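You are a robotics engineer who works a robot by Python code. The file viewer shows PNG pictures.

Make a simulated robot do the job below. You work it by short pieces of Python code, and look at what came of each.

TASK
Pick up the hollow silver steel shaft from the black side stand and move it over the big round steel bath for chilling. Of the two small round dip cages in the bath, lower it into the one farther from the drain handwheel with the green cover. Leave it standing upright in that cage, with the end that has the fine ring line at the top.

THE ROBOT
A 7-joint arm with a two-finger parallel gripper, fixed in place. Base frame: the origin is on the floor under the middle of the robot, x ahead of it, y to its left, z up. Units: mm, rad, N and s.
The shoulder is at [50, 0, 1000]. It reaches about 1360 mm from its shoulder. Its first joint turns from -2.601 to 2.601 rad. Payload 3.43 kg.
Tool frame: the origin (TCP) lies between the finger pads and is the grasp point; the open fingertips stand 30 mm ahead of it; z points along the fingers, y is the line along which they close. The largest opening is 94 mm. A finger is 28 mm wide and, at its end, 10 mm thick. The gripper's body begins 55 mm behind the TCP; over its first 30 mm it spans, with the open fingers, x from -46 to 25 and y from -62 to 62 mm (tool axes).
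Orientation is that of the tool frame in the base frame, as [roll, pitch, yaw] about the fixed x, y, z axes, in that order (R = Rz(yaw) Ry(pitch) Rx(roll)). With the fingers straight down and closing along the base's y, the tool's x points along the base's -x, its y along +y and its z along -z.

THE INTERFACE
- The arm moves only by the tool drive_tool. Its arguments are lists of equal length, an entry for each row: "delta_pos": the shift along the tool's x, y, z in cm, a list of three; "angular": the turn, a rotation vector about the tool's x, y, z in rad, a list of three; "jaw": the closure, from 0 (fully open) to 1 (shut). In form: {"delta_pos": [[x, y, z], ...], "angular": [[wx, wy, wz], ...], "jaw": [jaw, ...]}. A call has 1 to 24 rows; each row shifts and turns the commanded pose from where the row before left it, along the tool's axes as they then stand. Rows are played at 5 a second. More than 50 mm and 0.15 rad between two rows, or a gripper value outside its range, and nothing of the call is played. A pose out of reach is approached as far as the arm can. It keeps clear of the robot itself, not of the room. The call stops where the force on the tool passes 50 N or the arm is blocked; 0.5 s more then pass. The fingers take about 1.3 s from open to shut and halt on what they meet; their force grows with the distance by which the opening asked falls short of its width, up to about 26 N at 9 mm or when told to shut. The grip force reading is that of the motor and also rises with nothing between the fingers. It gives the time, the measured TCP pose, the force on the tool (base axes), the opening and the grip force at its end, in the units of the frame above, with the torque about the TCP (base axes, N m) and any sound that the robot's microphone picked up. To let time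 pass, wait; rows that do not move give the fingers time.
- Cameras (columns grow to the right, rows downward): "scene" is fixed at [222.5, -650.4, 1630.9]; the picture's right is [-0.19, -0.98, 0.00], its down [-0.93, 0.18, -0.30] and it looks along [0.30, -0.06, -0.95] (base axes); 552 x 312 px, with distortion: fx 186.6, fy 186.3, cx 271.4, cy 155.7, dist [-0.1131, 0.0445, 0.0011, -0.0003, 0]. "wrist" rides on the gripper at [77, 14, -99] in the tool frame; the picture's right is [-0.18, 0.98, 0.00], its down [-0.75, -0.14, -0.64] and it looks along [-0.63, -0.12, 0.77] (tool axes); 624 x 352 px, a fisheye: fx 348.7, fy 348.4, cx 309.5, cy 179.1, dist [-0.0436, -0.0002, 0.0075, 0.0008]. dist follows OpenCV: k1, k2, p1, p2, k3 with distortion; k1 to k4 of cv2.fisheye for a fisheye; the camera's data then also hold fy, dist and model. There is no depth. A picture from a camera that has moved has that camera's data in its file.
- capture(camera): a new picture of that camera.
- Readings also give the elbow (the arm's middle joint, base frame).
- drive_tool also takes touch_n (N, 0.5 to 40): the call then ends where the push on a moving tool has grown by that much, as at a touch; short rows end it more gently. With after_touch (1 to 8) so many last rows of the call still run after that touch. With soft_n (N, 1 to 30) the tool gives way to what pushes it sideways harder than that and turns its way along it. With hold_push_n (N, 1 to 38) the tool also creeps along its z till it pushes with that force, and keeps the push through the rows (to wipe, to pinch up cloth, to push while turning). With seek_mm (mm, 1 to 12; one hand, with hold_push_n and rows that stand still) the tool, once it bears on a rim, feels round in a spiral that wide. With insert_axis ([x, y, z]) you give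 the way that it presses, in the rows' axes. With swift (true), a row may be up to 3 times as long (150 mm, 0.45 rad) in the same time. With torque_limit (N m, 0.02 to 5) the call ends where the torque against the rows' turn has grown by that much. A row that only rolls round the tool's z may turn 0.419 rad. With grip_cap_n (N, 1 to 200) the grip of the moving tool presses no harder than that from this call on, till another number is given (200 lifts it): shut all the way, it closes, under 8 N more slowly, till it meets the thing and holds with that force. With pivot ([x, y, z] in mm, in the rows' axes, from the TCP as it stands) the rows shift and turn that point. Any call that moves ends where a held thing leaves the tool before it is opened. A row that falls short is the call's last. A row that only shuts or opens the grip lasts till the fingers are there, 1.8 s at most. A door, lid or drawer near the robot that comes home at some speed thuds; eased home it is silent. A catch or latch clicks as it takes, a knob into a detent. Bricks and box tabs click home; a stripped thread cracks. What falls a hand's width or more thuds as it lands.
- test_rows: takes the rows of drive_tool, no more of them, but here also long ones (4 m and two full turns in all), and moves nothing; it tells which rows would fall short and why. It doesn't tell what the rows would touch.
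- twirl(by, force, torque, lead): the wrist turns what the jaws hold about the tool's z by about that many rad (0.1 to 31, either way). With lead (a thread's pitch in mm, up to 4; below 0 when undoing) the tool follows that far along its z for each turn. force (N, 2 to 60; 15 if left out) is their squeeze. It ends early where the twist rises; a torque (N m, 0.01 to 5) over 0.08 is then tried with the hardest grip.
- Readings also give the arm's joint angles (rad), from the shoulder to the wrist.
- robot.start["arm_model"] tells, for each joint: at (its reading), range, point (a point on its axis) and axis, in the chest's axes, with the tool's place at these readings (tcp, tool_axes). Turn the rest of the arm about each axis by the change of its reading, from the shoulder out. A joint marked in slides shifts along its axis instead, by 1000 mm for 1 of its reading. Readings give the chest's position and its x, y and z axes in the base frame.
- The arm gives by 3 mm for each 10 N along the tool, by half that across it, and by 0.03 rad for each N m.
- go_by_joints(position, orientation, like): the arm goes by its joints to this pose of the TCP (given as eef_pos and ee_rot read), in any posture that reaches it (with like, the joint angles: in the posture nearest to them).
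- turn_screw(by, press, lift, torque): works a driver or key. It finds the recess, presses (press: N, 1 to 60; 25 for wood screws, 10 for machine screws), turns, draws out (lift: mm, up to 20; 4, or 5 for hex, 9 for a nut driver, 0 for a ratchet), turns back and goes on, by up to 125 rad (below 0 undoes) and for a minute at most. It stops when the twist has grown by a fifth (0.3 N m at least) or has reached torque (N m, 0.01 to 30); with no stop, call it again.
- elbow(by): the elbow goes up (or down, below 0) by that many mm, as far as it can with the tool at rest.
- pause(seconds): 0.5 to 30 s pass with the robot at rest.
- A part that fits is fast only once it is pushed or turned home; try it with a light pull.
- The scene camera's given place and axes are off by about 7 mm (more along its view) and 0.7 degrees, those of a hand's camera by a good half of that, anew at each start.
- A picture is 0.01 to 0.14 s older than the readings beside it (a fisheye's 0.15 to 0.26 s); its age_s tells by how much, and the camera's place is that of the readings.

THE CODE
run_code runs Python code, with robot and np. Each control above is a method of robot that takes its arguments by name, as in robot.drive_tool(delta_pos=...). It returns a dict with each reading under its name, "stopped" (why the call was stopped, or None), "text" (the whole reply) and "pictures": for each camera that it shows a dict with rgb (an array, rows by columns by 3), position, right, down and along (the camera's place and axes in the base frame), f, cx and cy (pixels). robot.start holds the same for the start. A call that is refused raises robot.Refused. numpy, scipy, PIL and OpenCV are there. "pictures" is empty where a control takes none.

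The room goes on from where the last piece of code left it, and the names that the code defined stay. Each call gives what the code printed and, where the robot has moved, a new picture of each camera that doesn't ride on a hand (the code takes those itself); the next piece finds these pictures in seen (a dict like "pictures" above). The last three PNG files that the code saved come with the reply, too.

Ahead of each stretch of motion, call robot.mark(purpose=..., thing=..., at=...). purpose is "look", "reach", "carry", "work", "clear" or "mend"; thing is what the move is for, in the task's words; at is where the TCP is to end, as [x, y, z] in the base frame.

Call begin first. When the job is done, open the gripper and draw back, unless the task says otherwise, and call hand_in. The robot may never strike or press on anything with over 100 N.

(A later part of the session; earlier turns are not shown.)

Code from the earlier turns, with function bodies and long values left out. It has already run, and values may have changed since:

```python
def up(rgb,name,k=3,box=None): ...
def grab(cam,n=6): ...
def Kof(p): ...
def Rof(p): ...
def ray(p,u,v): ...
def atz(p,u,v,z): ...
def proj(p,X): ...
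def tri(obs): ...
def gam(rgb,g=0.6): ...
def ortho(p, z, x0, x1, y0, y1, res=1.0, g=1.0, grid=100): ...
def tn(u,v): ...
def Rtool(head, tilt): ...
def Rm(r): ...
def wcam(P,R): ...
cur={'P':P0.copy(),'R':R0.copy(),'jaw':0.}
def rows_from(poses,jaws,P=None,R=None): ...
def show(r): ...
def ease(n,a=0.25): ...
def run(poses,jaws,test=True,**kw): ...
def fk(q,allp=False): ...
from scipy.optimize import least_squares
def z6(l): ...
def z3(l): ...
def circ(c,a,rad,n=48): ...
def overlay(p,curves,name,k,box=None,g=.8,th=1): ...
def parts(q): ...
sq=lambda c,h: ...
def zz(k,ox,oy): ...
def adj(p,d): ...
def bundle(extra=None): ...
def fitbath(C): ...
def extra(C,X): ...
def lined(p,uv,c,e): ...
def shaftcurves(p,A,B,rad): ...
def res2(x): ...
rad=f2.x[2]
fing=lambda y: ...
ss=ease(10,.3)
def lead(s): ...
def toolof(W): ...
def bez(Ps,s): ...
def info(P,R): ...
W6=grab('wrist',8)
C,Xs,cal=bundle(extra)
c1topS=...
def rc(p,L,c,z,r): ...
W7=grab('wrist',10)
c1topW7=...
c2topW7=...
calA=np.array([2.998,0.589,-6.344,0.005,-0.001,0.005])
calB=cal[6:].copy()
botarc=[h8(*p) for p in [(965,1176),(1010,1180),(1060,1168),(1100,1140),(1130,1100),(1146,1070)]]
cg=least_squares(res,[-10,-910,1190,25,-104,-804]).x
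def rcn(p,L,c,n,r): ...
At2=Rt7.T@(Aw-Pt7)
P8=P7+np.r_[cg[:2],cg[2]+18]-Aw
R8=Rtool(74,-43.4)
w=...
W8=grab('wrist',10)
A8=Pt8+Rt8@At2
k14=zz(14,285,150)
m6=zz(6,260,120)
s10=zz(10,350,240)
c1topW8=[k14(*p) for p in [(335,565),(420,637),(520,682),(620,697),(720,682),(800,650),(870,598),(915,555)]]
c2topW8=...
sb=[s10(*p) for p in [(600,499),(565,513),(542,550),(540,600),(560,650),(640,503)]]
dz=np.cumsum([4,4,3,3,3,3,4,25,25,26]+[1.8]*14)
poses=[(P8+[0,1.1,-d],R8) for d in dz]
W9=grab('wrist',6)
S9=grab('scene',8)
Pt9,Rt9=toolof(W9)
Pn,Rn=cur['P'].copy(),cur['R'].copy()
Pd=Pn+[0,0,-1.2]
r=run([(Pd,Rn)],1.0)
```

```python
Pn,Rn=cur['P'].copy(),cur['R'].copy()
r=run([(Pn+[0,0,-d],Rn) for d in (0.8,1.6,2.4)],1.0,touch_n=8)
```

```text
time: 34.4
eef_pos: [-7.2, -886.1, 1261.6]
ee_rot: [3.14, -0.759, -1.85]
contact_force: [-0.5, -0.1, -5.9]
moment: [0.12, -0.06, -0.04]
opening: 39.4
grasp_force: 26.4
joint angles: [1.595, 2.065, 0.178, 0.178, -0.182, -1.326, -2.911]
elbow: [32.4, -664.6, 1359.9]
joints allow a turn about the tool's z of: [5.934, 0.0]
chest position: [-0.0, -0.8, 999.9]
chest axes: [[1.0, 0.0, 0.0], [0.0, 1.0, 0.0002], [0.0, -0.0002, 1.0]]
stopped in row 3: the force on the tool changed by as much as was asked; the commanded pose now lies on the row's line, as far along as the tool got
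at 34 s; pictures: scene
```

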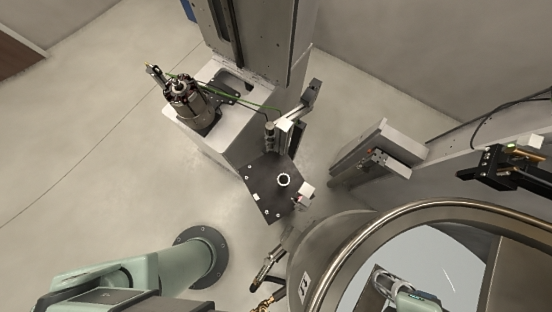

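```python
Pd,Rn=cur['P'].copy(),cur['R'].copy()
Pe=Pd-Rn[:,2]*150
robot.mark(purpose='clear',thing='hollow silver steel shaft',at=Pe.tolist())
r=run([(Pd,Rn)],0.25)
assert r['opening']>55
ss=ease(8,.4)
r=run([(Pd+(Pe-Pd)*s,Rn) for s in ss],0.0)
W10=grab('wrist',6);S10=grab('scene',8)
up(W10['rgb'],'w.png',3)
Af=np.array([-8.2,-900.8,1089.5]);Bf=Af+[0,0,204]
up(S10['rgb'],'s.png',8,(340,220,520,312))
w=adj(W10,calA);overlay(w,shaftcurves(w,Af,Bf,rad),'a.png',6,(200,0,460,160),1)
```

```text
time: 35.3
eef_pos: [-7.2, -886.1, 1261.8]
ee_rot: [3.14, -0.759, -1.85]
contact_force: [-0.4, 0.2, -0.3]
mean force: [-0.25, 0.26, -1.37]
moment: [0.02, -0.01, 0.01]
opening: 71.1
grasp_force: 0.1
joint angles: [1.595, 2.065, 0.178, 0.178, -0.182, -1.326, -2.911]
elbow: [32.4, -664.6, 1359.9]
joints allow a turn about the tool's z of: [5.934, 0.0]
chest position: [-0.0, -0.6, 999.9]
chest axes: [[1.0, 0.0, 0.0], [0.0, 1.0, 0.0], [0.0, 0.0, 1.0]]
time: 37.3
eef_pos: [23.5, -788.2, 1370.1]
ee_rot: [3.14, -0.759, -1.85]
contact_force: [0.0, -1.0, -0.6]
moment: [0.03, 0.01, 0.03]
opening: 93.9
grasp_force: 0.0
joint angles: [1.553, 2.238, 0.168, 0.168, -0.204, -1.503, -2.909]
elbow: [58.7, -578.4, 1455.9]
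joints allow a turn about the tool's z of: [5.76, 0.0]
chest position: [-0.0, -0.6, 999.9]
chest axes: [[1.0, 0.0, 0.0], [0.0, 1.0, 0.0], [0.0, 0.0, 1.0]]
at 37 s; pictures: scene, w.png, s.png, a.png
```

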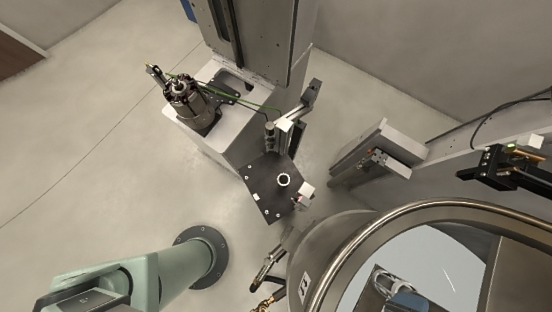

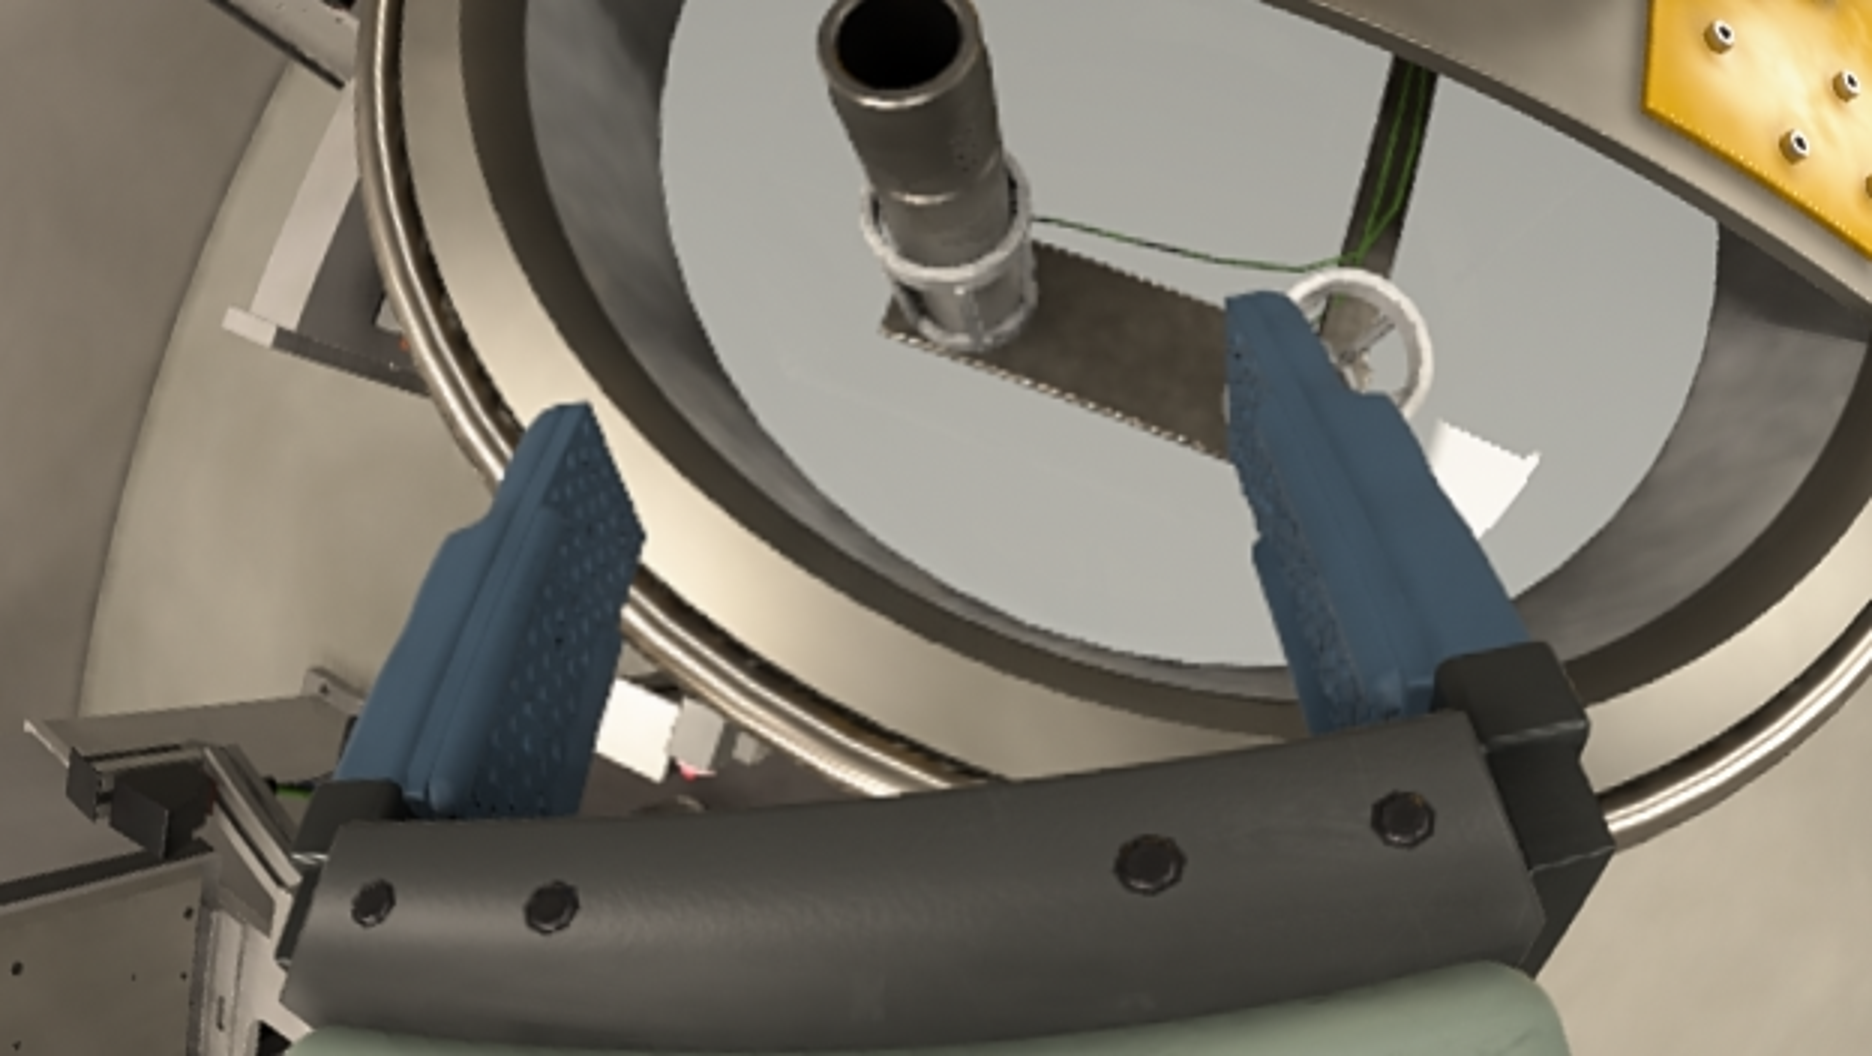

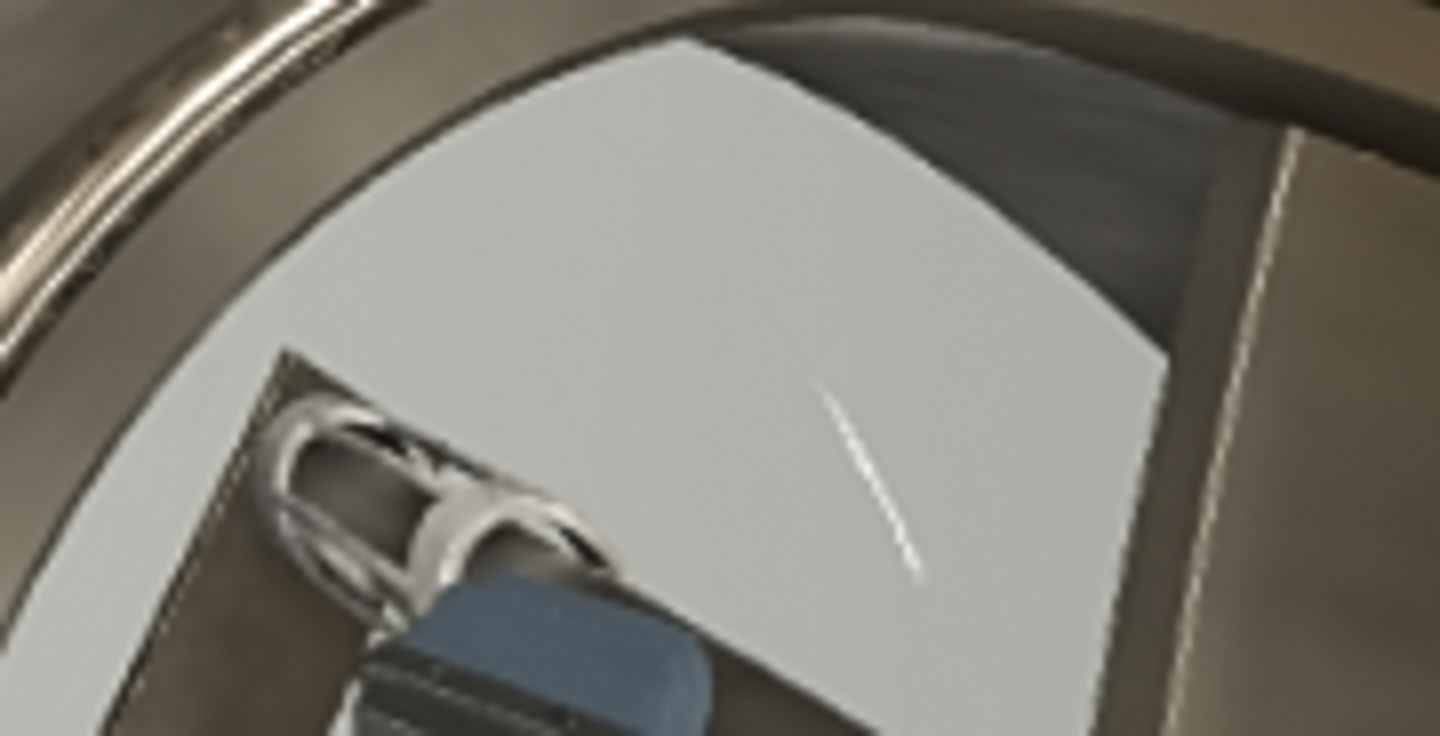

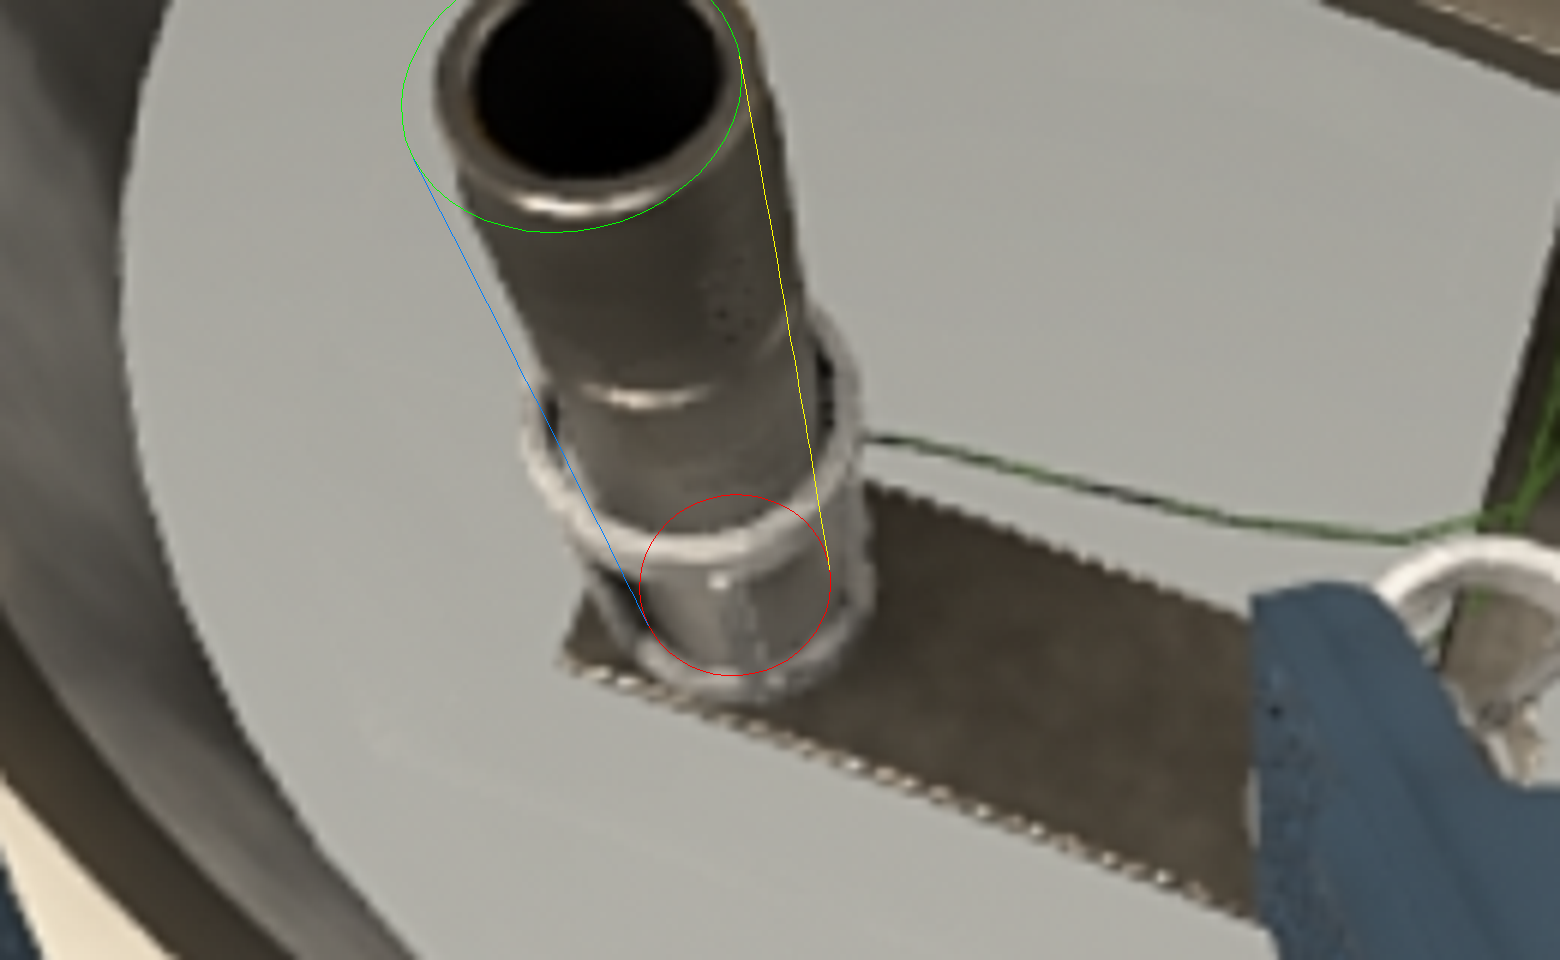

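Request:
hand_in()

```text
Handed in.
```

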